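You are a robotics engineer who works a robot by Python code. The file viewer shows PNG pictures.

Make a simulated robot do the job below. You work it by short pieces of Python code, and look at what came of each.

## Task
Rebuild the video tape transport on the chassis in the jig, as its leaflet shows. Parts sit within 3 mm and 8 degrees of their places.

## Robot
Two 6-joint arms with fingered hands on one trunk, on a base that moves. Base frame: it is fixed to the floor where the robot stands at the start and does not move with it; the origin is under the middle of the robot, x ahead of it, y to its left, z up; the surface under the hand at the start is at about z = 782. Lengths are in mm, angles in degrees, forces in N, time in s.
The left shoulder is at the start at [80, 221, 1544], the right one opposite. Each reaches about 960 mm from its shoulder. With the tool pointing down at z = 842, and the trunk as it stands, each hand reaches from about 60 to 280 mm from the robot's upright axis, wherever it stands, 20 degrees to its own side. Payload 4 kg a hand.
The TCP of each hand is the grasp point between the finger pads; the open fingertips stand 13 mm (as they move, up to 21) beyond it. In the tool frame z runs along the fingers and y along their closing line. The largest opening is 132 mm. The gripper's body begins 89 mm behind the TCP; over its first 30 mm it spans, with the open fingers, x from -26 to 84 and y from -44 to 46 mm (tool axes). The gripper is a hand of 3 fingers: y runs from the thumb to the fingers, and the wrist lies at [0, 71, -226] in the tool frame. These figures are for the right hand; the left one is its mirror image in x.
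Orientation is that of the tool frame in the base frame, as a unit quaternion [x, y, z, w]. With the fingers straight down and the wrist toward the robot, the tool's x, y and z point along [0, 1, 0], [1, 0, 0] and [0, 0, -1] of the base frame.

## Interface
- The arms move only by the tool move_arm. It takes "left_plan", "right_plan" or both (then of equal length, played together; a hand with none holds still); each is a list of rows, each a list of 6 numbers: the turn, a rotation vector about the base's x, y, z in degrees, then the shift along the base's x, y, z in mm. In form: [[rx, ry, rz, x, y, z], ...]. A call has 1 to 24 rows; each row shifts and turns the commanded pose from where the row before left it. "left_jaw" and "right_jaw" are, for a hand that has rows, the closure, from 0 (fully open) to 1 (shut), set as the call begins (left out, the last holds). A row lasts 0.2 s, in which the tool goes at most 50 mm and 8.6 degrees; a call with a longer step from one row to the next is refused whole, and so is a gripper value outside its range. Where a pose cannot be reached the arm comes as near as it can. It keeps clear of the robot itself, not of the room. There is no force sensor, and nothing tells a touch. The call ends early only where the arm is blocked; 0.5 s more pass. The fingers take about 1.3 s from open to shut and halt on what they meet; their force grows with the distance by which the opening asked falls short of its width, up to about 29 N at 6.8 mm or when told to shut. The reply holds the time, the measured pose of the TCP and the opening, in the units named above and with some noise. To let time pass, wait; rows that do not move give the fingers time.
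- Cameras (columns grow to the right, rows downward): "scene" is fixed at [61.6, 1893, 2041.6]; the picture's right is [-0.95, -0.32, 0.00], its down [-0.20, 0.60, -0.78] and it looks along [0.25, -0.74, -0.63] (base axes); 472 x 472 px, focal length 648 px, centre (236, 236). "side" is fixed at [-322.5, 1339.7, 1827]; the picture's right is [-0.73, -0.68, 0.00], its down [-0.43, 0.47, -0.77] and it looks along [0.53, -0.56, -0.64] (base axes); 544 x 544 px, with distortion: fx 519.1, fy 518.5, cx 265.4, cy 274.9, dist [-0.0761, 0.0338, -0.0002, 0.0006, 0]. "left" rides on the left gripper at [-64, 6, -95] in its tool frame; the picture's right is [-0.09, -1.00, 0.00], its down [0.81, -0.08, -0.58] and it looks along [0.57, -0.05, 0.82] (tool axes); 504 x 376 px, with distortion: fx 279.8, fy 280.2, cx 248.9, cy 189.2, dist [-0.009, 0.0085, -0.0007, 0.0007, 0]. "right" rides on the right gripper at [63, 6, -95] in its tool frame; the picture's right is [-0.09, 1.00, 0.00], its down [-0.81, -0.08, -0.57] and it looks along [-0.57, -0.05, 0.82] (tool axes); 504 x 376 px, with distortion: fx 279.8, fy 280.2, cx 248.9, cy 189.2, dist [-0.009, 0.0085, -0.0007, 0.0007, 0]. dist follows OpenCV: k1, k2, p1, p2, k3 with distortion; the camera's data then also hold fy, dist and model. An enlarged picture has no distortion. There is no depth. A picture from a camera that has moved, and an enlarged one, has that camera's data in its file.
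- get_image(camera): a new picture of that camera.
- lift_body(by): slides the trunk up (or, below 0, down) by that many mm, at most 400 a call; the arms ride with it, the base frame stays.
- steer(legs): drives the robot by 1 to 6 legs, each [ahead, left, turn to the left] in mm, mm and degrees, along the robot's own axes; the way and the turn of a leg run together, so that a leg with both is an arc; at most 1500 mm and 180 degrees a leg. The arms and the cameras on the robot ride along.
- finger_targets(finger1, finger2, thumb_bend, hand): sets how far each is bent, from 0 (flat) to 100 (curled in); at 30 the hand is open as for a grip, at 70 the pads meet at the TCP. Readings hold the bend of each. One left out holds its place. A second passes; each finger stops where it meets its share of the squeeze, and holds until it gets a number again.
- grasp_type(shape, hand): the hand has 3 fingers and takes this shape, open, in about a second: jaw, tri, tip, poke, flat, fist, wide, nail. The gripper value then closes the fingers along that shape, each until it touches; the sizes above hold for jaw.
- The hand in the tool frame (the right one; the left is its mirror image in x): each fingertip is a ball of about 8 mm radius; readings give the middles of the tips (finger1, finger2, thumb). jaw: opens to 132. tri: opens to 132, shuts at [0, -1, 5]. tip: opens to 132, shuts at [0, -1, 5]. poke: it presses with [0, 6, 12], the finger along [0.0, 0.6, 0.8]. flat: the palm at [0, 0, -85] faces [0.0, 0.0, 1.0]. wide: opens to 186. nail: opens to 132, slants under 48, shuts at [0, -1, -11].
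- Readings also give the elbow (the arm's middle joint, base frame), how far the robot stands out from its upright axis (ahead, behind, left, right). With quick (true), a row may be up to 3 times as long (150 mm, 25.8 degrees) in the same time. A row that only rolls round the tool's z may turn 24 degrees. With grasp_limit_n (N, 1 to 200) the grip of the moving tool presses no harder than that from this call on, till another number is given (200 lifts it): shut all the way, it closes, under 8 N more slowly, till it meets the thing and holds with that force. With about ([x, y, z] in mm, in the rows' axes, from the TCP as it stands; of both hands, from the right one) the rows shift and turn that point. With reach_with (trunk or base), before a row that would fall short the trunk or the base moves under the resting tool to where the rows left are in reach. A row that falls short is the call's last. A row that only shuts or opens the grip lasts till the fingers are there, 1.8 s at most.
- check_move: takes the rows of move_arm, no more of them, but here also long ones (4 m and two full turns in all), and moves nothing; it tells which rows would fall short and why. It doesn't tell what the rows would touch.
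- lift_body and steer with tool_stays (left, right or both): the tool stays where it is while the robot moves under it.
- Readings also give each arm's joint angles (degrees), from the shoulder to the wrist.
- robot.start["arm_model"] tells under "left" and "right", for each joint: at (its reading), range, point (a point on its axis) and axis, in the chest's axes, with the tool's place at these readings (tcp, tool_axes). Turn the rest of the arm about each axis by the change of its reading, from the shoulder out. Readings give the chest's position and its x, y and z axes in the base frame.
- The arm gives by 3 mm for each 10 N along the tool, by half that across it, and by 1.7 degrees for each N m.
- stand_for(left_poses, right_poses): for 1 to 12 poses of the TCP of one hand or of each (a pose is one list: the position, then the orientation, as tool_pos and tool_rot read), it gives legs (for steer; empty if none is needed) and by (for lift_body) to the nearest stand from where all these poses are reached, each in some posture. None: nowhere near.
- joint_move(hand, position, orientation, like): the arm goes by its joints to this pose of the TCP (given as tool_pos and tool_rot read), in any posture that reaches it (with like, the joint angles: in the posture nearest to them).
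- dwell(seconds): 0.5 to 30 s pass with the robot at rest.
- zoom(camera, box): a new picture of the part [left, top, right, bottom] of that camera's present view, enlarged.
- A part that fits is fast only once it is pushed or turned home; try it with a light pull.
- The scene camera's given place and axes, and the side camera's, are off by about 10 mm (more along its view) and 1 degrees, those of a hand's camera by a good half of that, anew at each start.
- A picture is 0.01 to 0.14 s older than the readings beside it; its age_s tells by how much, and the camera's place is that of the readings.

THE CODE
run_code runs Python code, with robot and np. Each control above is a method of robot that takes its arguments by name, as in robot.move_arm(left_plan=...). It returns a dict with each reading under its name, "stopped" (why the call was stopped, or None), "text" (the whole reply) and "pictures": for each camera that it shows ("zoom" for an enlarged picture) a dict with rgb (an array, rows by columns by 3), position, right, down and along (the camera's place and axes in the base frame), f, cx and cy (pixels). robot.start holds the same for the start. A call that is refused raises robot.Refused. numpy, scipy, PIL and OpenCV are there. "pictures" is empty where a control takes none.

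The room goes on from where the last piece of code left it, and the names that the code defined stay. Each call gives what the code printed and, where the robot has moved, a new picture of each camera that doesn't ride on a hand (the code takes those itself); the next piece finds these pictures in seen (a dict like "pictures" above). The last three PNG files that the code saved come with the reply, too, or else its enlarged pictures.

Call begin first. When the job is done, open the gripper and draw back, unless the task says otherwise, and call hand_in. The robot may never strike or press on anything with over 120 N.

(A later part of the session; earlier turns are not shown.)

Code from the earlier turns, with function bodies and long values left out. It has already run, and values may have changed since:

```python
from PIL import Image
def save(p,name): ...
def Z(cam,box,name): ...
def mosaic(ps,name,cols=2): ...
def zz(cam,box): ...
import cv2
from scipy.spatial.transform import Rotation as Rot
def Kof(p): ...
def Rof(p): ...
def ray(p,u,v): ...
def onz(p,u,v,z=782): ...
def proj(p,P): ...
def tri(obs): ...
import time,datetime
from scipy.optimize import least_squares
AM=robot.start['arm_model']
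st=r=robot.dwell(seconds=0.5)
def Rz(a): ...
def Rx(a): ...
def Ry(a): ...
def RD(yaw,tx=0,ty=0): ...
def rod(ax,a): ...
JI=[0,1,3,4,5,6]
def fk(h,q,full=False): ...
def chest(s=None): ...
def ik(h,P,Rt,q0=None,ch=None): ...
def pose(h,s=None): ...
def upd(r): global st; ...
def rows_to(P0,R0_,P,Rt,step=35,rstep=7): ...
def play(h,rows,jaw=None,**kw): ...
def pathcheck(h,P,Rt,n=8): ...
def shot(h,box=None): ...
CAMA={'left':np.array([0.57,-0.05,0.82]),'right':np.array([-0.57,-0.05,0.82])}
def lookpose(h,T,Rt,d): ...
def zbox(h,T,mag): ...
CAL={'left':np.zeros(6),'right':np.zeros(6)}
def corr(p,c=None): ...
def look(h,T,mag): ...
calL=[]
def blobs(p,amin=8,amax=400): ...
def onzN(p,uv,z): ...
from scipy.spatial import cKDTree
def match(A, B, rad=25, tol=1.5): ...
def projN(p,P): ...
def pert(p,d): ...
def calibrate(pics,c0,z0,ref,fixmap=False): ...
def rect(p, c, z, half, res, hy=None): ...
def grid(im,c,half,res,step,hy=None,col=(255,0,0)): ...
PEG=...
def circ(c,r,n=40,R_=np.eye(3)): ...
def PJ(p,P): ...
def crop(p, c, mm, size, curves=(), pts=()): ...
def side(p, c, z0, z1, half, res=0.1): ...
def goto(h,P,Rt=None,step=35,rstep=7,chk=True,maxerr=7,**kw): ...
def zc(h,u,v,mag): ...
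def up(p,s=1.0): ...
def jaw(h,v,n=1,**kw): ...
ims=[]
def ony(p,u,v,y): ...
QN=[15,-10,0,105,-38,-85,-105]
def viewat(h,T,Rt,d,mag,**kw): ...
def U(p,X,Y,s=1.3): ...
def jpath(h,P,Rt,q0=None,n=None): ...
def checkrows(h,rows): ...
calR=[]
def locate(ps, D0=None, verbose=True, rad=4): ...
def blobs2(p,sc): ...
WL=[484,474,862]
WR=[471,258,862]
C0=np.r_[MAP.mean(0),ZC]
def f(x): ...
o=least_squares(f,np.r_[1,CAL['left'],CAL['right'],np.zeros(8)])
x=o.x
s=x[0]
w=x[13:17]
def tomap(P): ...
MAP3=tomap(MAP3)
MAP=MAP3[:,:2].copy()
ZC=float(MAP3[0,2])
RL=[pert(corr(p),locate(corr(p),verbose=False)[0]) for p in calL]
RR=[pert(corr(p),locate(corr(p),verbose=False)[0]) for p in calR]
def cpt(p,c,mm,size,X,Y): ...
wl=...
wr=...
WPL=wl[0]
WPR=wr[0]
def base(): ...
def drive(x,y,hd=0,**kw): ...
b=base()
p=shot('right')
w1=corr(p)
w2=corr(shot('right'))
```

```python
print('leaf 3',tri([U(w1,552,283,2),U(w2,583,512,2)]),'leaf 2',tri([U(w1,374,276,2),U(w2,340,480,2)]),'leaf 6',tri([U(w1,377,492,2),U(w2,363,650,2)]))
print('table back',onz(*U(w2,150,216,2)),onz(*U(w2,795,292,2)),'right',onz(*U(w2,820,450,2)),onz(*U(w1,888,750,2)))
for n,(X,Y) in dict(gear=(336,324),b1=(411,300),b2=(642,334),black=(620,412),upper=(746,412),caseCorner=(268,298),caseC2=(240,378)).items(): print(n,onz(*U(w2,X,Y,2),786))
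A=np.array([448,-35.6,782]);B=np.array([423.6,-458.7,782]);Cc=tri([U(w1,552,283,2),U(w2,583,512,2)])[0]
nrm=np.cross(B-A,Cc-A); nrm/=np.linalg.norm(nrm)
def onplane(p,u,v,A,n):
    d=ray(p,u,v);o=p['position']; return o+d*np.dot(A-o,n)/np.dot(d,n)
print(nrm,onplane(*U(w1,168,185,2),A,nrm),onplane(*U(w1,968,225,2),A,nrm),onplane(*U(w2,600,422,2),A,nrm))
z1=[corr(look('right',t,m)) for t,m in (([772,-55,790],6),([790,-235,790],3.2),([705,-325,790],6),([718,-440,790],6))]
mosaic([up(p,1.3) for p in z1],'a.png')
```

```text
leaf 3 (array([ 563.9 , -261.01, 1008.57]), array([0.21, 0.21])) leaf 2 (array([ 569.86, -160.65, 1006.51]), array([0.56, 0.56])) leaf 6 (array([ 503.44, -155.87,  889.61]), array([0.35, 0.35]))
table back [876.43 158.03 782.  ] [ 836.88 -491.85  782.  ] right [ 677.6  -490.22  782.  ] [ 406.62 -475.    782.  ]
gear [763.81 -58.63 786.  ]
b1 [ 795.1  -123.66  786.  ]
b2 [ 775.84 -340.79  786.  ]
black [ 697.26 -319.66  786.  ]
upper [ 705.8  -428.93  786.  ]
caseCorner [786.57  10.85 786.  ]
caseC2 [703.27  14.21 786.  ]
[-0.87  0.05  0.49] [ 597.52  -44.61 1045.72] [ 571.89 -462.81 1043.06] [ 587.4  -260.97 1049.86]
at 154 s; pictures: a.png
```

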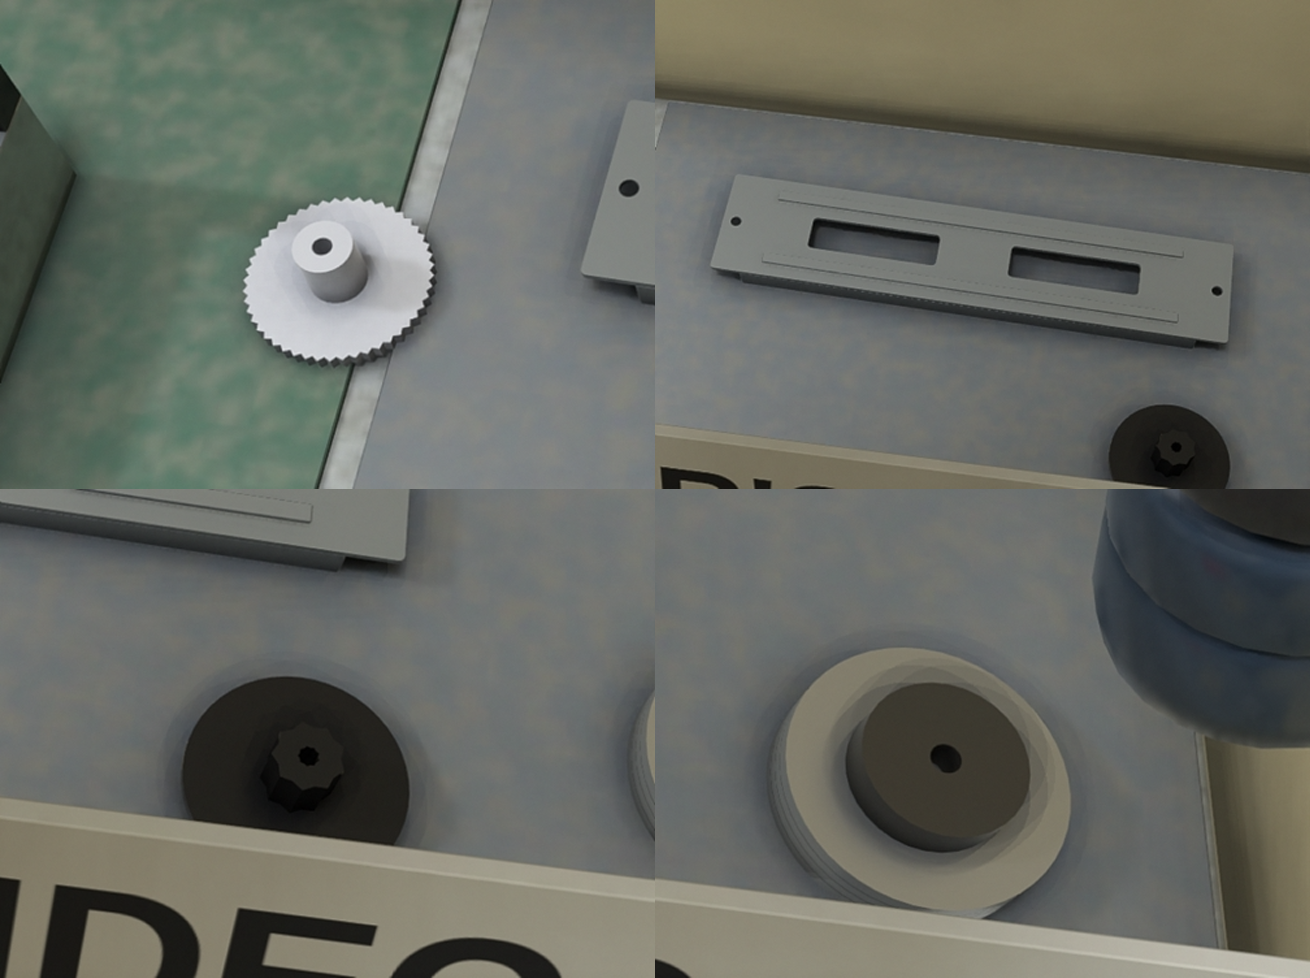

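```python
def toolcam(p):
    # picture expressed in the tool frame
    h=p['cam']; q=dict(p); q['position']=TC[h][0]; q['right'],q['down'],q['along']=TC[h][1].T; q['P']=np.zeros(3); q['R']=np.eye(3); return q
TC={}
for h,pics in (('left',calL),('right',calR)):
    Rs=Rot.from_matrix([p['R'].T@Rof(corr(p)) for p in pics]).mean().as_matrix(); ts=np.array([p['R'].T@(corr(p)['position']-p['P']) for p in pics])
    TC[h]=(ts.mean(0),Rs); print(h,ts.mean(0),ts.std(0),np.round(Rs.T,4).tolist())
def planeview(p,O,ea,eb,ra,rb,res):
    a=np.arange(ra[0],ra[1],res); b=np.arange(rb[0],rb[1],res); Bg,Ag=np.meshgrid(b,a,indexing='ij')
    P=np.array(O,float)+Ag.reshape(-1,1)*np.array(ea,float)+Bg.reshape(-1,1)*np.array(eb,float)
    uv=PJ(p,P).astype(np.float32).reshape(*Ag.shape,2)
    im=cv2.remap(np.asarray(p['rgb']).astype(np.uint8),uv[...,0],uv[...,1],cv2.INTER_CUBIC)
    return im
def gridab(im,ra,rb,res,step,col=(255,0,0)):
    im=np.ascontiguousarray(im)
    for b in np.arange(np.ceil(rb[0]/step)*step,rb[1],step):
        v=int(round((b-rb[0])/res)); cv2.putText(im,f'{b:.0f}',(2,v+4),0,0.4,col,1)
        for a in np.arange(np.ceil(ra[0]/step)*step,ra[1],step):
            cv2.drawMarker(im,(int(round((a-ra[0])/res)),v),col,cv2.MARKER_CROSS,5,1)
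    for a in np.arange(np.ceil(ra[0]/step)*step,ra[1],step): cv2.putText(im,f'{a:.0f}',(int(round((a-ra[0])/res))-10,10),0,0.4,col,1)
    return im
out=[]
for p in (ims[2],ims[3],ims[6],calL[0]['P'] is not None and shot('left')):
    q=toolcam(p)
    a=planeview(q,[0,0,0],[0,1,0],[0,0,1],(-90,0),(-70,25),0.3); b=planeview(q,[-12,0,0],[0,1,0],[0,0,1],(0,90),(-70,25),0.3)
    out.append(gridab(np.clip(np.concatenate([a,b],1)*1.6,0,255).astype(np.uint8),(-90,90),(-70,25),0.3,10))
mosaic(out,'a.png',2)
```

```text
left [-59.03   2.44 -92.27] [0.82 0.78 0.99] [[-0.0926, -0.9957, -0.0052], [0.8139, -0.0727, -0.5765], [0.5736, -0.0577, 0.8171]]
right [ 63.34   2.22 -94.8 ] [0.69 0.99 0.95] [[-0.102, 0.9948, -0.0038], [-0.8168, -0.0859, -0.5704], [-0.5678, -0.055, 0.8213]]
at 154 s; pictures: a.png
```

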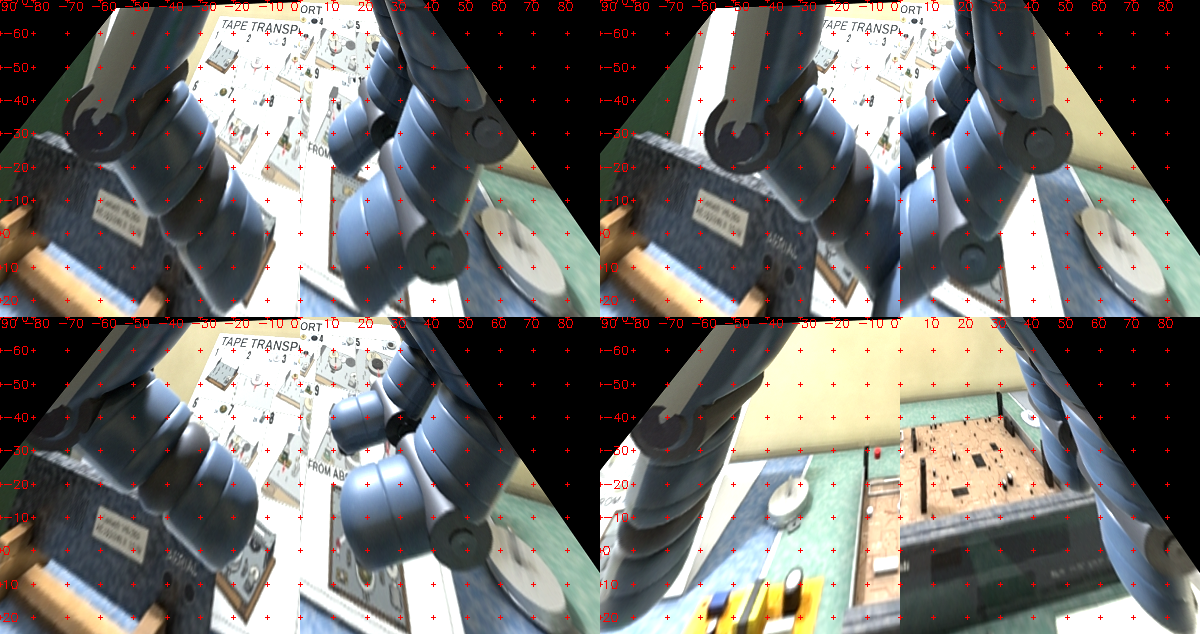

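```python
S=robot.start['pictures']['side']; C=robot.start['pictures']['scene']
def sz(box,X,Y,n=544): # zoom coords -> ray in side camera (via stored zoom pictures)
    return None
zs=[zz('side',b) for b in ([250,235,360,345],[80,340,170,430],[390,175,480,265],[170,230,260,320])]
obsS=[(zs[0],803-544,657-544,[*PEG['black'][:2],ZC+26]),(zs[0],702-544,718-544,[*PEG['beige'][:2],ZC+26]),(zs[0],732-544,787-544,[*PEG['pinch'][:2],ZC+39]),(zs[0],911-544,807-544,[*PEG['drumn'][:2],ZC+10]),(zs[0],622-544,730-544,WPL+[0,0,4]),
      (zs[1],836-544,260,[484.9,979.1,814.5]),(zs[2],826-544,93,[423.6,-458.7,782]),(S,193,382,[383.3,860,799]),(S,416,117,[572,-463,1045])]
def f(c): return np.concatenate([(PJ(corr(p,c),P)[0]-[u,v])*519/p['f'] for p,u,v,P in obsS]+[c[:3]/3,c[3:]/40])
o=least_squares(f,np.zeros(6),loss='soft_l1'); CS=o.x; print(CS,o.fun[:-6])
Sc=corr(S,CS); CAL['side']=CS
RT=Rz(-3.5)
def uvz(P): return np.array(P)@RT
print('table corners',uvz(onz(Sc,72,497)),uvz(onz(Sc,482,206)))
for z in (150,200,250,300): print(z,uvz(onz(Sc,399,291.3,z)),uvz(onz(Sc,83,524,z)))
print('leg',uvz(onz(Sc,423,341,0)))
mosaic([zz('side',[300,190,420,310]),zz('side',[205,170,365,300])],'a.png')
```

```text
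[ 0.57 -0.31  0.05  1.06  6.7   0.67] [ 0.22  0.2   0.26  0.21  0.29  0.24 -0.03 -0.09  0.05 -0.14  0.22 -0.14 -0.26 -0.05 -0.82 -0.01 -0.09 -0.22]
table corners [ 267.93 1250.95  782.  ] [ 260.83 -452.15  782.  ]
150 [ 549.92 -480.97  150.  ] [ 568.41 1227.62  150.  ]
200 [ 521.29 -427.12  200.  ] [ 539.23 1230.36  200.  ]
250 [ 492.66 -373.26  250.  ] [ 510.05 1233.11  250.  ]
300 [ 464.03 -319.41  300.  ] [ 480.86 1235.85  300.  ]
leg [ 337.4 -421.4    0. ]
at 154 s; pictures: a.png
```

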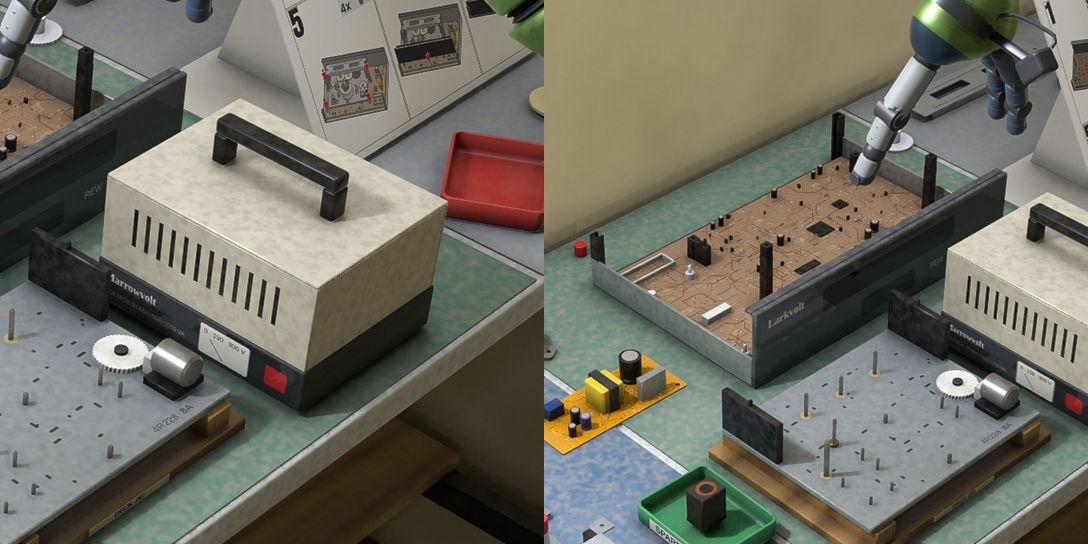

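```python
za=corr(zz('side',[300,190,420,310]),CS); zb=corr(zz('side',[205,170,365,300]),CS)
def vert(p,foot,u,v):
    d=ray(p,u,v);o=p['position']; t=np.dot(np.array(foot[:2])-o[:2],d[:2])/np.dot(d[:2],d[:2]); return o+d*t
f0=onz(za,302,411); t0=vert(za,f0,318,286); print('stab',f0,t0,[onz(za,u,v,t0[2]) for u,v in((446,205),(238,98),(110,175))]); hb=onz(za,332,218,t0[2]); print('handle',hb,vert(za,hb,337,178),onz(za,225,163,t0[2]))
f1=onz(zb,211,386); t1=vert(zb,f1,208,310); print('case',f1,t1,onz(zb,459,171,t1[2])); f2=onz(zb,50,286); print(f2,vert(zb,f2,53,233),vert(zb,f2,50,262))
print('leaf1',onz(Sc,189,281),tri([(Sc,152,192),U(corr(calL[0]),0,0)[:1]+(0,0)])[0] if False else '')
```

```text
stab [301.27 212.53 782.  ] [303.2  213.61 890.19] [array([291.66,  73.1 , 890.19]), array([481.01,  57.07, 890.19]), array([487.41, 203.34, 890.19])]
handle [341.16 140.66 890.19] [341.87 141.05 923.46] [436.4  135.03 890.19]
case [573.87 380.58 782.  ] [575.76 382.36 871.36] [553.15  28.23 871.36]
[808.52 371.92 782.  ] [804.04 366.74 846.43] [807.37 370.58 811.63]
leaf1 [710.42 594.42 782.  ]
at 154 s; pictures: 347_zoom.png, 348_zoom.png
```

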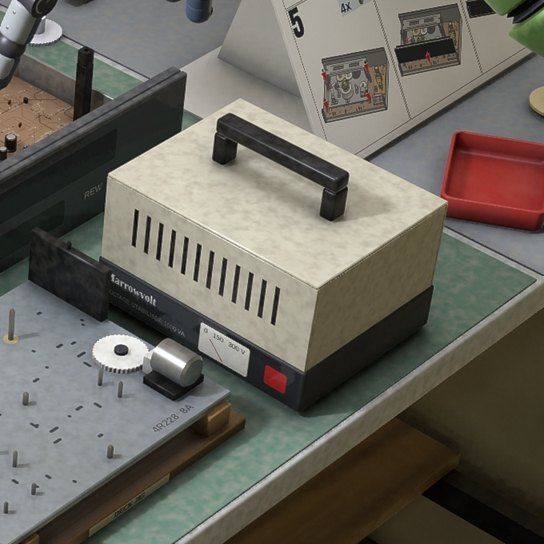

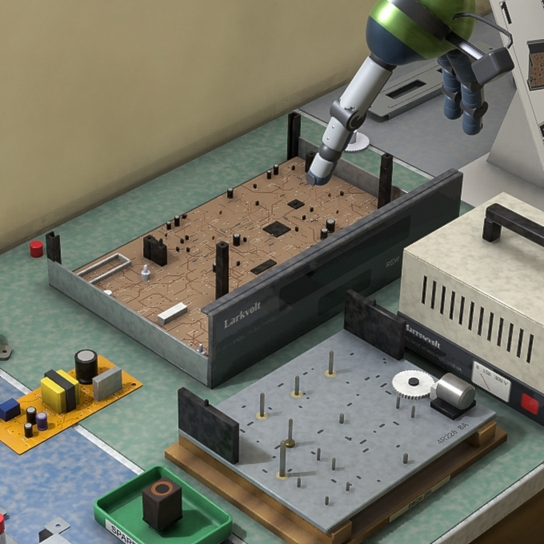

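```python
def quadpts(a,b,c,d,res=8):
    a,b,c,d=[np.array(x,float) for x in(a,b,c,d)]
    n=int(max(np.linalg.norm(b-a),np.linalg.norm(c-d))/res)+2; m=int(max(np.linalg.norm(d-a),np.linalg.norm(c-b))/res)+2
    s,t=np.meshgrid(np.linspace(0,1,n),np.linspace(0,1,m)); s=s.reshape(-1,1);t=t.reshape(-1,1)
    return a*(1-s)*(1-t)+b*s*(1-t)+c*s*t+d*(1-s)*t
def prism(xy,z1,z0=782,res=6):
    P=[quadpts(*[[*p,z1] for p in xy],res=res)]
    for i in range(4):
        a,b=xy[i],xy[(i+1)%4]; P.append(quadpts([*a,z0],[*b,z0],[*b,z1],[*a,z1],res))
    return np.concatenate(P)
def boxp(c,du,dv,z1,z0=782,yaw=-3.5,res=6):
    Rm=Rz(yaw)[:2,:2]; return prism([np.array(c[:2])+Rm@[a*du/2,b*dv/2] for a,b in((-1,-1),(1,-1),(1,1),(-1,1))],z1,z0,res)
OB={}
OB['stab']=np.r_[prism([(300,214),(291,68),(482,56),(490,204)],892),boxp((390,138),116,16,926,890)]
OB['case']=np.r_[prism([(574,383),(552,18),(566,17),(588,382)],873),prism([(588,374),(566,22),(788,9),(809,372)],816),boxp((803,368),14,14,850),boxp((783,14),16,16,866),boxp((640,345),14,14,866),boxp((625,38),14,14,866)]
OB['leaf2']=np.r_[quadpts([448,-35,782],[423,-460,782],[574,-465,1049],[600,-44,1049]),quadpts([640,-46,782],[615,-470,782],[574,-465,1030],[600,-44,1030])]
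OB['leaf1']=np.r_[quadpts([710,594,782],[736,1015,782],[886,1008,1049],[860,585,1049]),quadpts([710,594,782],[895,583,782],[880,584,900],[860,585,1049])]
OB['ref']=prism([(415,600),(400,850),(620,870),(640,610)],850)
OB['panel']=prism([(590,850),(540,1230),(660,1240),(700,860)],885)
OB['jig']=np.r_[boxp((412,369),185,245,817),boxp(WPL,72,7,862,res=4),boxp(WPR,72,7,862,res=4),boxp((366,283),32,30,845,res=4),boxp((410,284),42,42,825,res=4)]
OB['psu']=boxp((665,490),55,135,810)
OB['spares']=boxp((470,555),95,80,820)
def rebuild():
    global OBT,OBN
    OBT=cKDTree(np.concatenate(list(OB.values()))); OBN=np.concatenate([[k]*len(v) for k,v in OB.items()])
rebuild(); WALLU=880; WALLV=-465
ARM={}
for h in('left','right'):
    m=AM[h]; ARM[h]=(np.array([np.array(m['axis'][i])/np.linalg.norm(m['axis'][i]) for i in JI]),np.array([m['point'][i] for i in JI]),np.array(m['at'])[JI],np.array(m['tcp']),Rot.from_matrix(np.array(m['tool_axes']).T).as_matrix(),np.array(m['range'])[JI])
def fk6(h,q):
    ax,pt,at,tcp,Rt,rg=ARM[h];Rm=np.eye(3);t=np.zeros(3);A=np.empty((6,3));Q=np.empty((6,3))
    for i in range(6):
        A[i]=Rm@ax[i];Q[i]=Rm@pt[i]+t;Ri=rod(ax[i],q[i]-at[i]);t=t+Rm@(pt[i]-Ri@pt[i]);Rm=Rm@Ri
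    return Rm@tcp+t,Rm@Rt,A,Q
def fik(h,Pl,Rl,q0):
    q=np.array(q0,float); rg=ARM[h][5]
    for it in range(25):
        p,Rr,A,Q=fk6(h,q); E=Rl@Rr.T; w=cv2.Rodrigues(E)[0].ravel(); e=np.r_[Pl-p,200*w]; n=np.linalg.norm(e)
        if n<0.2: break
        J=np.r_[np.cross(A,p-Q).T,200*A.T]; dq=np.degrees(np.linalg.solve(J.T@J+np.eye(6)*(20+n*5),J.T@e))
        q=q+dq*min(1,25/np.max(np.abs(dq))); q[2]=max(q[2],3)
    return q,n,Q,float(np.min(np.r_[q-rg[:,0],rg[:,1]-q]))
def handpts(h,w):
    sx=1 if h=='right' else -1; P=[]
    def chain(pts):
        for a,b in zip(pts[:-1],pts[1:]):
            for t in np.linspace(0,1,4): P.append(np.array(a)*(1-t)+np.array(b)*t)
    k=max(0,1-w/132)
    for x in(-12,12): chain([(x,w/2+8,5,8),(x,w/2+8+17*k,-15,10),(x,33+w*0.28+6*k,-48,11),(x,33,-95,13)])
    chain([(0,-(w/2+8),4,8),(0,-(w/2+8+16*k),-15,11),(0,-(38+w*0.25+6*k),-50,13),(0,-33,-95,14)])
    chain([(0,0,-125,46),(0,15,-160,50),(0,71,-226,56)]); chain([(sx*66,6,-100,22),(sx*55,6,-135,22)])
    return np.array(P)
def bodypts(h,P,Rt,Qw,w):
    hp=handpts(h,w); pts=[np.c_[P+hp[:,:3]@Rt.T,hp[:,3]]]
    for a,b,ra,rb in((Qw[1],Qw[2],65,65),(Qw[2],Qw[3],72,52),(Qw[3],Qw[4],50,48)):
        t=np.linspace(0,1,10)[:,None]; pts.append(np.c_[a*(1-t)+b*t,ra*(1-t)+rb*t])
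    return np.concatenate(pts),len(hp)
def clearance(pts,nh):
    d,j=OBT.query(pts[:,:3]); d=d-pts[:,3]; U_=pts[:,:3]@RT
    dw=np.minimum(WALLU-U_[:,0],U_[:,1]-WALLV)-pts[:,3]
    dt=np.where(U_[:,0]>200,pts[:,2]-782-pts[:,3],999); dt[:nh]=999
    al=np.minimum(np.minimum(d,dw),dt); nm=lambda i:('wall' if dw[i]==al[i] else 'table' if dt[i]==al[i] else str(OBN[j[i]]))
    i=np.argmin(al[:nh]); k=nh+np.argmin(al[nh:])
    return (round(float(al[i])),nm(i)),(round(float(al[k])),nm(k))
Q6=np.array(QN,float)[JI]
def evalpose(h,P,Rt,b,cz,w=40,q0=None):
    cR_=Rz(b[2]); cp=np.array([b[0]+4,b[1],cz]); P=np.array(P,float)
    q,e,Q,mg=fik(h,cR_.T@(P-cp),cR_.T@Rt,Q6 if q0 is None else q0)
    if e>1: return None
    pts,nh=bodypts(h,P,Rt,Q@cR_.T+cp,w); ch,ca=clearance(pts,nh)
    return dict(q=q,mg=round(mg,1),hand=ch,arm=ca,elbow=Q[2]@cR_.T+cp)
import itertools
def search(h,P,Rs,bs,czs,w=40,top=8,zup=(0,)):
    out=[]
    for (nm,Rt),b,cz in itertools.product(Rs,bs,czs):
        q=None;ok=True;sc=1e9;r0=None
        for dz in zup:
            r=evalpose(h,np.array(P)+[0,0,dz],Rt,b,cz,w,q)
            if r is None or r['mg']<1: ok=False;break
            q=r['q']; r0=r0 or r; sc=min(sc,r['mg']*3,r['hand'][0]*2,r['arm'][0],(r['q'][2]-8)*2)
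        if ok: out.append((sc,nm,b,cz,r0))
    out.sort(key=lambda t:-t[0])
    for o in out[:top]: print(round(o[0]),o[1],o[2],o[3],np.round(o[4]['q']),o[4]['mg'],o[4]['hand'],o[4]['arm'])
    return out
t=time.time()
Rs=[(y,RD(y)) for y in (30,60,90,120,150)]
print('gear');_=search('right',[763,-58,800],Rs,[(x,y,0) for x in(150,200) for y in(100,200,300,400)],(1300,1400,1480,1560),zup=(0,120))
print('black');_=search('right',[697,-320,805],Rs,[(x,y,0) for x in(150,200) for y in(-100,0,100)],(1400,1480,1540,1585),zup=(0,120))
print('upper');_=search('right',[705,-428,808],Rs,[(x,y,0) for x in(150,200) for y in(-150,-100,0)],(1400,1480,1540,1585),w=60,zup=(0,120))
print(time.time()-t)
```

```text
gear
36 120 (150, 400, 0) 1400 [  19.   24.   64.  -29.  -59. -131.] 41.2 (18, 'case') (38, 'leaf2')
36 120 (150, 400, 0) 1480 [  19.   29.   42.  -37.  -45. -119.] 39.6 (18, 'case') (39, 'leaf2')
36 120 (200, 400, 0) 1400 [  21.   16.   76.  -27.  -62. -135.] 37.0 (18, 'case') (41, 'leaf2')
36 120 (200, 400, 0) 1480 [  21.   19.   59.  -32.  -49. -126.] 46.0 (18, 'case') (42, 'leaf2')
29 120 (200, 300, 0) 1560 [ 10.  22.  38. -47. -43. -99.] 36.3 (18, 'case') (29, 'leaf2')
22 120 (200, 400, 0) 1560 [ 21.  33.  19. -54. -30. -99.] 17.0 (18, 'case') (52, 'leaf2')
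20 120 (200, 300, 0) 1400 [   9.   11.   82.  -32.  -69. -125.] 45.9 (18, 'case') (20, 'leaf2')
19 120 (200, 300, 0) 1480 [  10.   14.   66.  -36.  -57. -116.] 56.4 (18, 'case') (19, 'leaf2')
black
27 60 (200, 0, 0) 1585 [  5.  28.  23. -37. -75. -47.] 21.2 (14, 'leaf2') (27, 'leaf2')
22 60 (200, -100, 0) 1585 [ -8.  30.  20. -31. -79. -38.] 17.9 (14, 'leaf2') (32, 'leaf2')
15 60 (150, 0, 0) 1540 [  4.  33.  23. -36. -79. -50.] 21.2 (14, 'leaf2') (15, 'leaf2')
12 60 (150, -100, 0) 1540 [ -7.  35.  20. -31. -83. -41.] 17.9 (14, 'leaf2') (20, 'leaf2')
6 30 (200, 100, 0) 1540 [ 19.  34.  22. -29. -86. -39.] 19.7 (28, 'leaf2') (34, 'leaf2')
-2 60 (200, 100, 0) 1540 [ 17.  22.  42. -40. -79. -64.] 35.9 (14, 'leaf2') (-2, 'leaf2')
-3 90 (200, 100, 0) 1585 [ 17.  21.  35. -49. -55. -78.] 33.2 (5, 'leaf2') (-3, 'leaf2')
-7 90 (200, -100, 0) 1585 [-10.  18.  41. -42. -72. -62.] 38.7 (5, 'leaf2') (-7, 'leaf2')
upper
24 60 (200, -150, 0) 1585 [ -1.  30.  20. -35. -76. -43.] 17.8 (17, 'wall') (41, 'leaf2')
20 60 (150, -150, 0) 1540 [ -1.  36.  18. -34. -80. -46.] 16.0 (17, 'wall') (32, 'leaf2')
14 60 (200, -100, 0) 1585 [  6.  33.  15. -38. -72. -45.] 13.1 (17, 'wall') (47, 'leaf2')
11 90 (200, 0, 0) 1585 [ 18.  24.  32. -50. -54. -78.] 29.9 (12, 'wall') (11, 'leaf2')
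8 60 (200, 0, 0) 1540 [ 17.  25.  39. -40. -78. -64.] 36.9 (17, 'wall') (8, 'leaf2')
2 90 (200, -150, 0) 1585 [ -2.  18.  42. -44. -68. -68.] 39.6 (12, 'wall') (2, 'leaf2')
2 90 (200, -100, 0) 1585 [  5.  18.  41. -45. -64. -72.] 39.1 (12, 'wall') (2, 'leaf2')
1 120 (150, 0, 0) 1585 [ 18.  33.  14. -61. -30. -89.] 12.5 (21, 'wall') (1, 'leaf2')
2.4784958362579346
at 154 s; pictures: none, as the robot has not moved
```

```python
def edges(p,curve,R,gmin=6,sig=None):
    if '_f' not in p: p['_f']=cv2.GaussianBlur(np.asarray(p['rgb']).astype(np.float32),(0,0),0.8)
    im=p['_f']; uv=PJ(p,curve); t=np.gradient(uv,axis=0); t/=np.linalg.norm(t,axis=1)[:,None]+1e-9; n=np.c_[-t[:,1],t[:,0]]
    s=np.arange(-R-1,R+1.01,0.5); X=(uv[:,None,:]+s[None,:,None]*n[:,None,:])
    prof=0
    for o in(-1,0,1):
        Y=(X+o*t[:,None,:]).astype(np.float32); prof=prof+cv2.remap(im,Y[...,0],Y[...,1],cv2.INTER_LINEAR)/3
    g=np.linalg.norm(prof[:,2:]-prof[:,:-2],axis=2)/np.sqrt(3); sg=s[1:-1]
    gw=g*np.exp(-0.5*(sg/(sig or R*0.8))**2); k=np.argmax(gw[:,1:-1],1)+1; i=np.arange(len(k))
    a,b,c=g[i,k-1],g[i,k],g[i,k+1]; off=sg[k]+0.5*np.clip(0.5*(a-c)/(a-2*b+c-1e-6),-1,1)
    H,W=im.shape[:2]; ok=(b>gmin)&(b>=a)&(b>=c)&(uv[:,0]>R+2)&(uv[:,0]<W-R-3)&(uv[:,1]>R+2)&(uv[:,1]<H-R-3)
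    if 'mask' in p: ok&=~p['mask'][np.clip(uv[:,1].astype(int),0,H-1),np.clip(uv[:,0].astype(int),0,W-1)]
    return uv+off[:,None]*n,n,ok
def efit(pics,model,x0,sig,Rs=(8,5,3,2),gmin=5,free=False,verbose=True):
    # model(x,p)-> list of curves ; free: also a small shift of each picture
    x0=np.array(x0,float); sig=np.array(sig,float); act=sig>0; n=len(pics); y=np.zeros(act.sum()+(3*n if free else 0))
    def un(y):
        x=x0.copy(); x[act]+=y[:act.sum()]; ps=pics
        if free: ps=[dict(p,position=p['position']+y[act.sum()+3*i:act.sum()+3*i+3]) for i,p in enumerate(pics)]
        return x,ps
    for p in pics: p['_f']=cv2.GaussianBlur(np.asarray(p['rgb']).astype(np.float32),(0,0),0.8)
    for R in Rs:
        x,ps=un(y); E=[[edges(p,c,R,gmin) for c in model(x,p)] for p in ps]
        def f(y):
            x,ps=un(y); r=[]
            for p,Ep in zip(ps,E):
                for c,(e,nn,ok) in zip(model(x,p),Ep): r.append(np.sum((PJ(p,c)-e)*nn,1)[ok]/0.5)
            pr=y[:act.sum()]/sig[act]
            if free: pr=np.r_[pr,y[act.sum():]/0.5]
            return np.r_[np.concatenate(r),pr]
        o=least_squares(f,y,loss='cauchy',f_scale=1.5*max(1,R/3),diff_step=None,x_scale=1.0); y=o.x
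    x,ps=un(y); rr=o.fun[:-len(y)]*0.5
    if verbose: print('fit',x,'inl',int(np.sum(np.abs(rr)<1)),'/',sum(len(e[2]) for Ep in E for e in Ep),'med',round(float(np.median(np.abs(rr))),2))
    return x,ps
def over(p,curves,s=1.3,flip=True,pts=()):
    im=cv2.resize(np.asarray(p['rgb']).astype(np.uint8),None,fx=s,fy=s,interpolation=cv2.INTER_CUBIC)
    if im.mean()<70: im=(255*(im/255.)**0.6).astype(np.uint8)
    for c in curves:
        for u,v in (PJ(p,c)+.5)*s-.5: cv2.circle(im,(int(round(u*16)),int(round(v*16))),14,(255,0,0),-1,cv2.LINE_AA,4)
    for P in pts:
        u,v=(PJ(p,P)[0]+.5)*s-.5; cv2.drawMarker(im,(int(round(u)),int(round(v))),(0,255,0),cv2.MARKER_CROSS,11,1)
    return im[::-1,::-1] if flip else im
def arc(p,c,r,Rp=np.eye(3),span=180,n=48,far=False):
    d=Rp.T@(p['position']-np.array(c)); a0=np.arctan2(d[1],d[0])+(np.pi if far else 0)
    t=a0+np.radians(np.linspace(-span,span,n)); return np.array(c)+np.c_[r*np.cos(t),r*np.sin(t),0*t]@Rp.T
def trunk(z,**kw):
    by=float(z-st['chest position'][2]); r=upd(robot.lift_body(by=by,**kw)); print('chest',st['chest position']); return r
def clr(h,w=None):
    P,Rt=pose(h); cp,cR=chest(); q=np.array(st[h+'_joint angles'])[JI]; _,_,_,Q=fk6(h,q)
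    return clearance(*bodypts(h,P,Rt,Q@cR.T+cp,st[h+'_gripper_width'] if w is None else w))
def pathclr(h,P,Rt,w=None,n=8):
    P0,Ra=pose(h); rv=Rot.from_matrix(Rt@Ra.T).as_rotvec(); q=np.array(st[h+'_joint angles'])[JI]; cp,cR=chest(); hs=[];as_=[];mg=99
    for k in range(1,n+1):
        Pk=P0+(np.array(P)-P0)*k/n; Rk=Rot.from_rotvec(rv*k/n).as_matrix()@Ra
        q,e,Q,m=fik(h,cR.T@(Pk-cp),cR.T@Rk,q); mg=min(mg,m if e<1 else -99)
        a,b=clearance(*bodypts(h,Pk,Rk,Q@cR.T+cp,st[h+'_gripper_width'] if w is None else w)); hs.append(a);as_.append(b)
    return min(hs),min(as_),round(mg,1)
def go(h,P,Rt=None,hmin=8,amin=15,**kw):
    if Rt is None: Rt=pose(h)[1]
    c=pathclr(h,P,Rt)
    if c[0][0]<hmin or c[1][0]<amin: raise Exception(f'clearance {c}')
    e=goto(h,P,Rt,**kw); return c
def width(h,w,**kw):
    jaw(h,1-w/132.,**kw); return st[h+'_gripper_width']
goto('right',[500,-230,1130],RD(110,0,0))
drive(0,400); drive(150,400)
width('right',36)
print(st['text'])
print(pathclr('right',[720,30,1000],RD(120)))
```

```text
base [  0.8 403.3  -0. ] [-0.4, 399.6, 1544.2]
base [153.7 398.1   0. ] [152.5, 399.6, 1544.2]
time_s: 162.1
left_tool_pos: [550.4, 730.4, 1111.3]
left_tool_rot: [0.993, -0.086, 0.086, 0.006]
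left_gripper_width: 131.7
left_shape: jaw
left_bend: [30.0, 30.0, 27.0]
left_fingertips: [[-12.4, 75.2, 4.8], [11.0, 73.3, 4.6], [-0.5, -75.2, 4.0]]
left_joint angles: [9.6, -10.4, 0.0, 135.4, -34.7, -98.8, -119.8]
left_elbow: [202.1, 618.9, 1169.0]
right_tool_pos: [658.4, 143.9, 1130.9]
right_tool_rot: [-0.178, 0.984, -0.001, -0.002]
right_gripper_width: 35.1
right_shape: jaw
right_bend: [60.0, 60.0, 60.0]
right_fingertips: [[12.0, 24.9, 5.2], [-12.6, 24.0, 5.2], [0.4, -26.6, 3.3]]
right_joint angles: [-4.5, 10.4, 0.0, 116.5, -40.9, -108.6, -125.9]
right_elbow: [336.6, 188.1, 1183.4]
right joints allow a turn about the tool's z of: [10.0, -50.0]
trunk travel left (down, up): [-796.0, 44.0]
robot x, y, heading: [153.7, 398.1, 0.0]
stands out: [550.0, 290.0, 416.0, 323.0]
chest position: [154.2, 399.5, 1543.1]
chest axes: [[1.0, 0.0022, -0.0017], [-0.0022, 1.0, -0.0001], [0.0017, 0.0002, 1.0]]
((69, 'leaf2'), (154, 'wall'), 10.4)
at 162 s; pictures: scene, side
```

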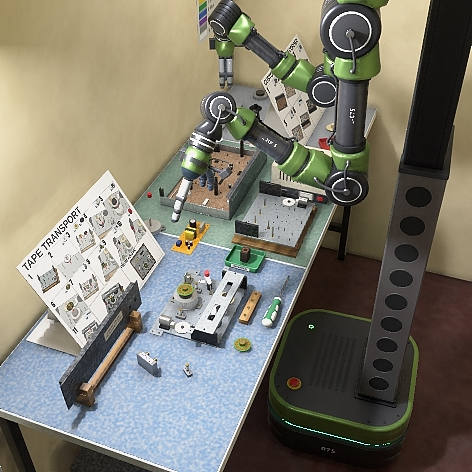

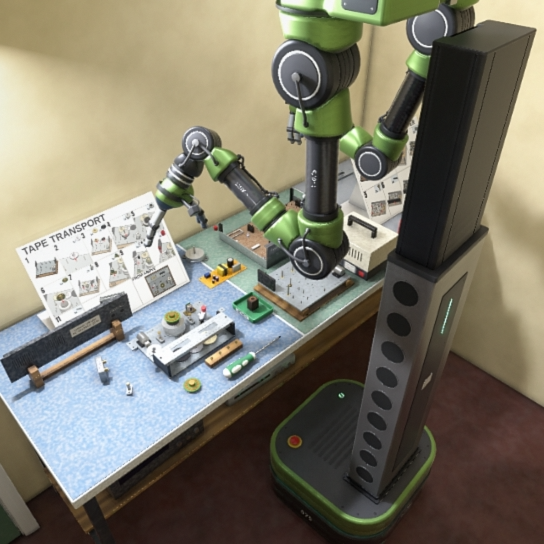

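```python
width('right',90)
trunk(1480)
pw1=corr(shot('right'))
GE=[763,-58,790]; ge=[]
def viewat(h,T,Rt,d,mag,**kw):
    print(go(h,lookpose(h,T,Rt,d),Rt,**kw)); upd(robot.dwell(seconds=0.5))
    return corr(look(h,T,mag))
ge.append(viewat('right',GE,RD(95,-20,5),300,6))
pw2=corr(shot('right'))
ge.append(viewat('right',GE,RD(60,-10,0),270,6))
ge.append(viewat('right',GE,RD(100,0,20),260,6))
mosaic([up(p,1.3) for p in ge+[pw1,pw2]],'a.png')
```

```text
chest [154.7, 398.9, 1480.4]
Traceback (most recent call last):
  File "code41", line 9, in <module>
    ge.append(viewat('right',GE,RD(95,-20,5),300,6))
              ~~~~~~^^^^^^^^^^^^^^^^^^^^^^^^^^^^^^^
  File "code41", line 7, in viewat
    print(go(h,lookpose(h,T,Rt,d),Rt,**kw)); upd(robot.dwell(seconds=0.5))
          ~~^^^^^^^^^^^^^^^^^^^^^^^^^^^^^^
  File "code40", line 62, in go
    if c[0][0]<hmin or c[1][0]<amin: raise Exception(f'clearance {c}')
                                     ^^^^^^^^^^^^^^^^^^^^^^^^^^^^^^^^^
Exception: clearance ((1, 'leaf2'), (62, 'leaf2'), 8.4)
at 164 s; pictures: scene, side
```

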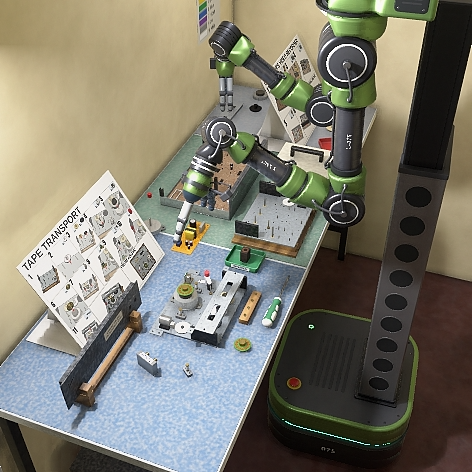

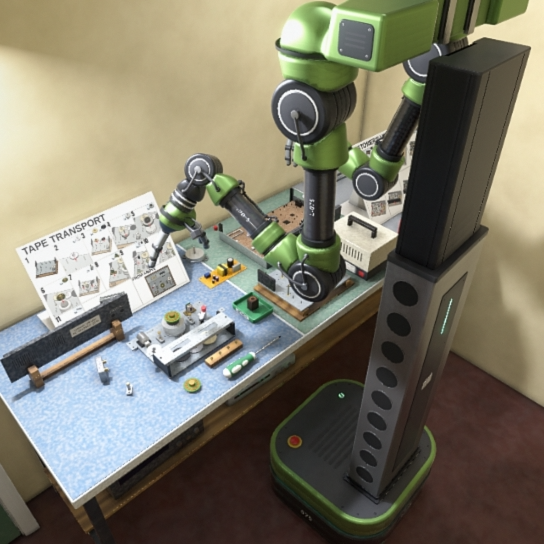

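```python
def viewsearch(h,T,yaws,txs=(-20,-10,0,10,20),tys=(-20,-10,0,10,20),ds=(230,),hmin=30,amin=35,mg=5,w=None):
    out=[]; b=base(); cz=st['chest position'][2]; w=w or st[h+'_gripper_width']
    for y,tx,ty,d in itertools.product(yaws,txs,tys,ds):
        Rt=RD(y,tx,ty); P=lookpose(h,T,Rt,d); r=evalpose(h,P,Rt,b,cz,w)
        if r and r['mg']>mg and r['hand'][0]>hmin and r['arm'][0]>amin and r['q'][2]>15 and P[2]-0.4*w*abs(np.sin(np.radians(tx)))>830:
            a=Rt@CAMA[h]; out.append((y,tx,ty,d,round(np.degrees(np.arctan2(a[1],a[0]))),round(np.degrees(np.arccos(-a[2]/np.linalg.norm(a)))),r['hand'],r['arm'],r['mg']))
    return out
for o in viewsearch('right',GE,(20,40,60,80,100,120,140)): print(o)
```

```text
(40, -20, 20, 230, -2, 22, (44, 'leaf2'), (58, 'leaf2'), 14.6)
(60, -20, 20, 230, 18, 22, (36, 'wall'), (44, 'wall'), 18.0)
(60, -10, 10, 230, -16, 26, (32, 'case'), (60, 'leaf2'), 16.4)
(80, -10, 10, 230, 4, 26, (36, 'leaf2'), (55, 'leaf2'), 25.9)
(80, 0, 10, 230, -17, 25, (38, 'case'), (70, 'wall'), 23.8)
(80, 10, 0, 230, -29, 37, (40, 'leaf2'), (105, 'leaf2'), 26.6)
(80, 10, 10, 230, -36, 28, (32, 'case'), (64, 'wall'), 21.8)
(100, -20, 10, 230, 42, 30, (54, 'leaf2'), (50, 'leaf2'), 38.7)
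(100, -10, 10, 230, 24, 26, (47, 'leaf2'), (51, 'leaf2'), 36.1)
(100, 0, 10, 230, 3, 25, (38, 'leaf2'), (71, 'leaf2'), 35.5)
(100, 0, 20, 230, -1, 15, (33, 'wall'), (41, 'wall'), 32.6)
(100, 10, 10, 230, -16, 28, (33, 'leaf2'), (98, 'leaf2'), 35.2)
(100, 10, 20, 230, -30, 20, (41, 'case'), (54, 'wall'), 30.5)
(100, 20, 10, 230, -30, 33, (37, 'case'), (117, 'stab'), 34.1)
(100, 20, 20, 230, -46, 27, (41, 'case'), (66, 'wall'), 28.3)
(120, -20, 10, 230, 62, 30, (45, 'wall'), (55, 'wall'), 25.7)
(120, -10, 10, 230, 44, 26, (59, 'leaf2'), (47, 'leaf2'), 29.0)
(120, -10, 20, 230, 55, 16, (32, 'wall'), (40, 'wall'), 32.3)
(120, 0, 10, 230, 23, 25, (48, 'leaf2'), (56, 'leaf2'), 34.9)
(120, 0, 20, 230, 19, 15, (57, 'wall'), (71, 'wall'), 37.4)
(120, 10, 20, 230, -10, 20, (59, 'case'), (102, 'wall'), 43.8)
(120, 20, 20, 230, -26, 27, (43, 'case'), (111, 'stab'), 44.2)
(140, -10, 10, 230, 64, 26, (58, 'wall'), (44, 'leaf2'), 7.8)
(140, -10, 20, 230, 75, 16, (31, 'wall'), (55, 'wall'), 12.3)
(140, 0, 10, 230, 43, 25, (47, 'leaf2'), (40, 'leaf2'), 11.8)
(140, 0, 20, 230, 39, 15, (60, 'leaf2'), (74, 'leaf2'), 17.0)
(140, 10, 20, 230, 10, 20, (44, 'leaf2'), (84, 'leaf2'), 25.5)
at 164 s; pictures: none, as the robot has not moved
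```

```python
ge=[]
print(go('right',[720,30,990],RD(100,10,15)))
ge.append(viewat('right',GE,RD(100,20,20),230,5))
ge.append(viewat('right',GE,RD(120,0,20),230,5)); pw2=corr(shot('right'))
ge.append(viewat('right',GE,RD(110,-20,10),230,5))
mosaic([up(p,1.3) for p in ge+[pw1,pw2]],'a.png')
```

```text
((75, 'wall'), (84, 'wall'), 7.4)
((41, 'case'), (66, 'wall'), 17.6)
((41, 'case'), (66, 'wall'), 31.1)
((54, 'wall'), (56, 'leaf2'), 34.9)
at 172 s; pictures: scene, side, a.png
```

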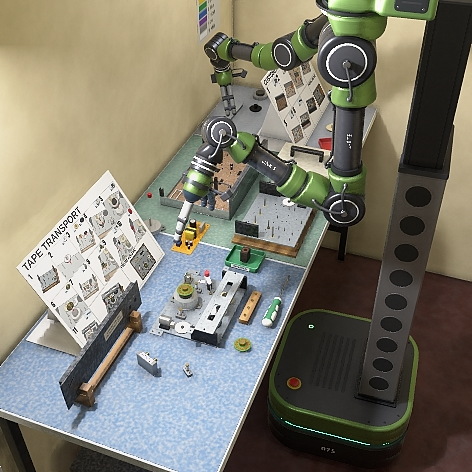

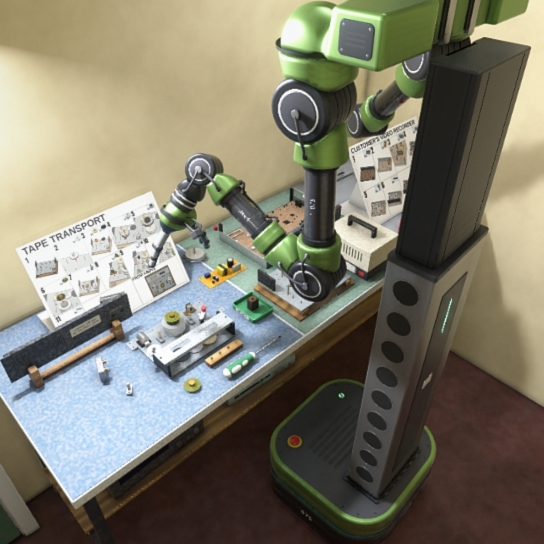

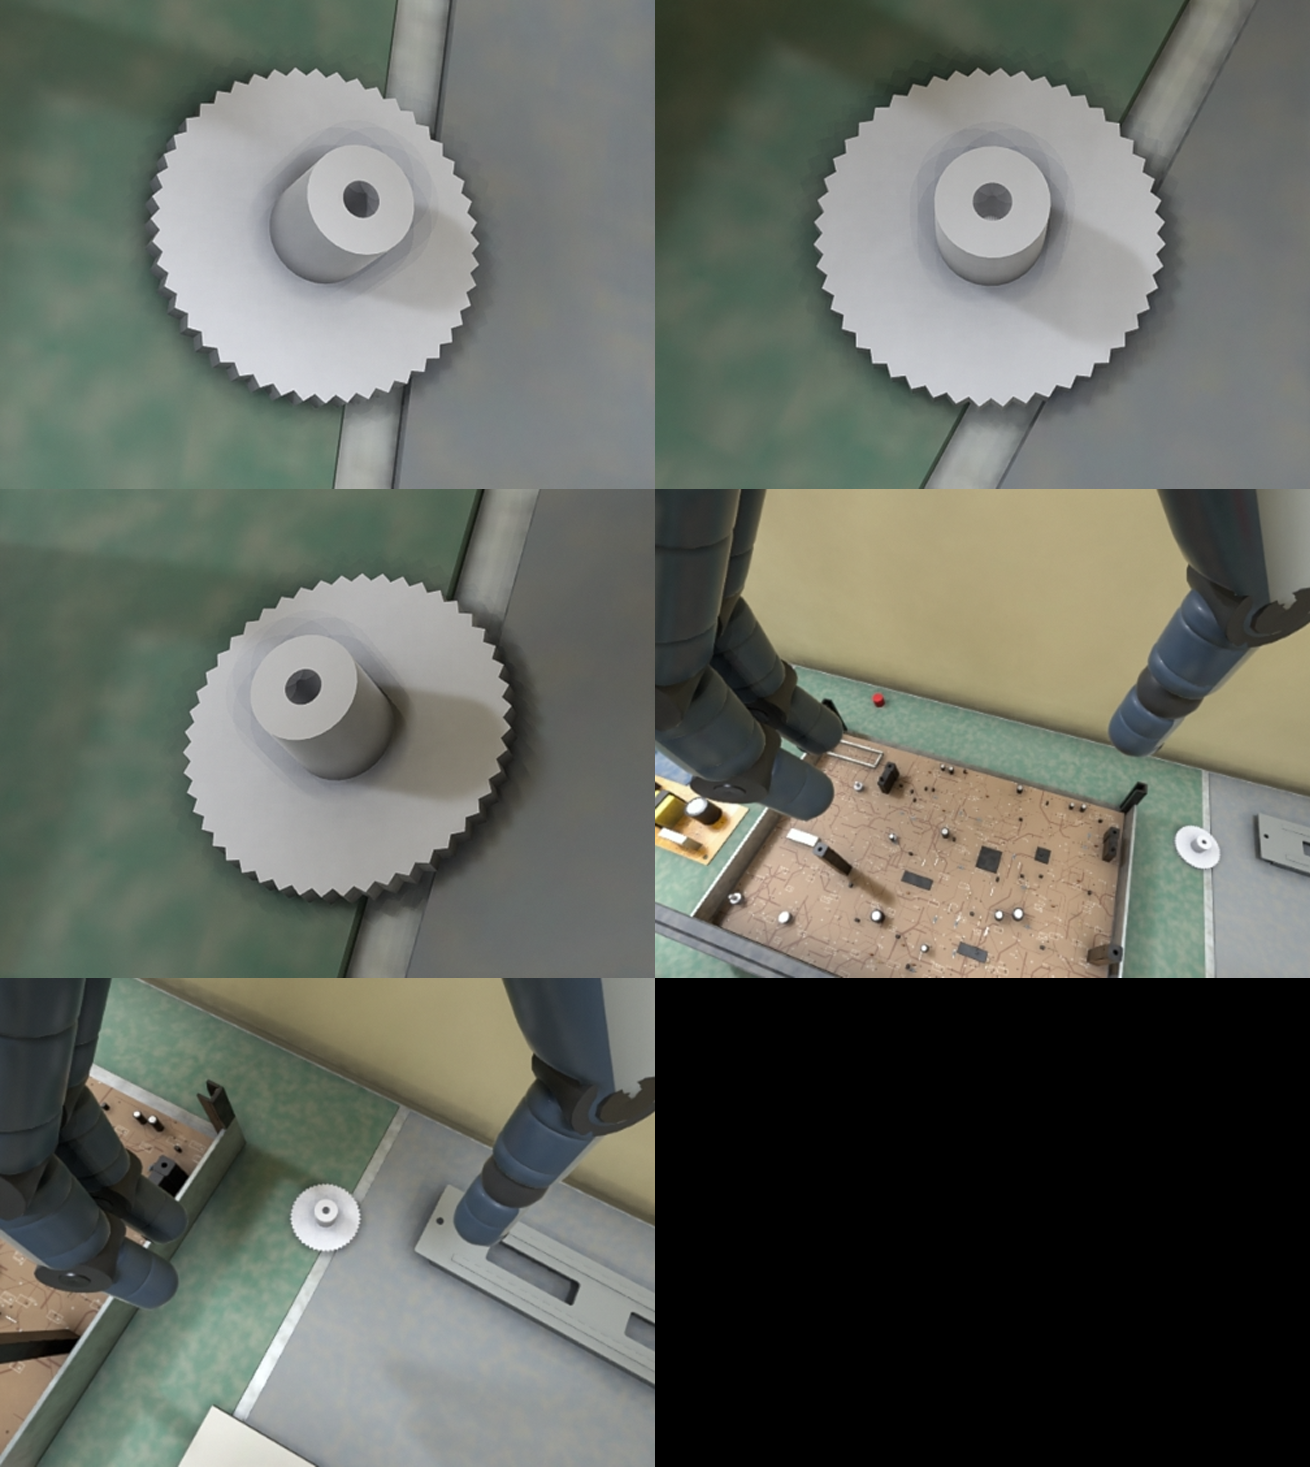

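```python
top=tri([U(ge[0],361,199),U(ge[1],992,201),U(ge[2],303,687)]); print(top)
def gmodel(x,p):
    c=np.array([x[0],x[1],x[2]]); return [arc(p,c,x[3]),arc(p,c,x[4],n=24),arc(p,c-[0,0,x[5]],x[3],span=70,n=20)]
x,ps=efit(ge,gmodel,[*top[0],7,2.3,14],[2,2,2,1,1,3],free=True)
c=x[:3]-[0,0,x[5]]
def polar(p,c,r0,r1,Rp=np.eye(3),n=1440,res=0.05):
    t=np.arange(n)*2*np.pi/n; r=np.arange(r0,r1,res); Tg,Rg=np.meshgrid(t,r)
    P=np.array(c)+np.c_[(Rg*np.cos(Tg)).ravel(),(Rg*np.sin(Tg)).ravel(),np.zeros(Tg.size)]@Rp.T
    uv=PJ(p,P).astype(np.float32).reshape(*Tg.shape,2); return cv2.remap(np.asarray(p['rgb']).astype(np.uint8),uv[...,0],uv[...,1],cv2.INTER_LINEAR)
pp_=[polar(p,c,19,25) for p in ps]; Image.fromarray(np.concatenate(pp_,0)).save('b.png')
sgn=pp_[1].mean((0,2)); F=np.fft.rfft(sgn-sgn.mean()); k=np.argmax(np.abs(F[20:]))+20; print('teeth',k,'phase',np.degrees(-np.angle(F[k]))/k)
mosaic([over(p,gmodel(x,p)) for p in ps]+[side(ps[2],c,775,810,28,0.1)[0]],'a.png')
```

```text
(array([765.37, -58.22, 800.59]), array([0.36, 0.35, 0.61]))
fit [765.29 -58.14 801.03   6.95   2.34  14.31] inl 249 / 276 med 0.05
teeth 48 phase -1.0960221940071324
at 172 s; pictures: b.png, a.png
```

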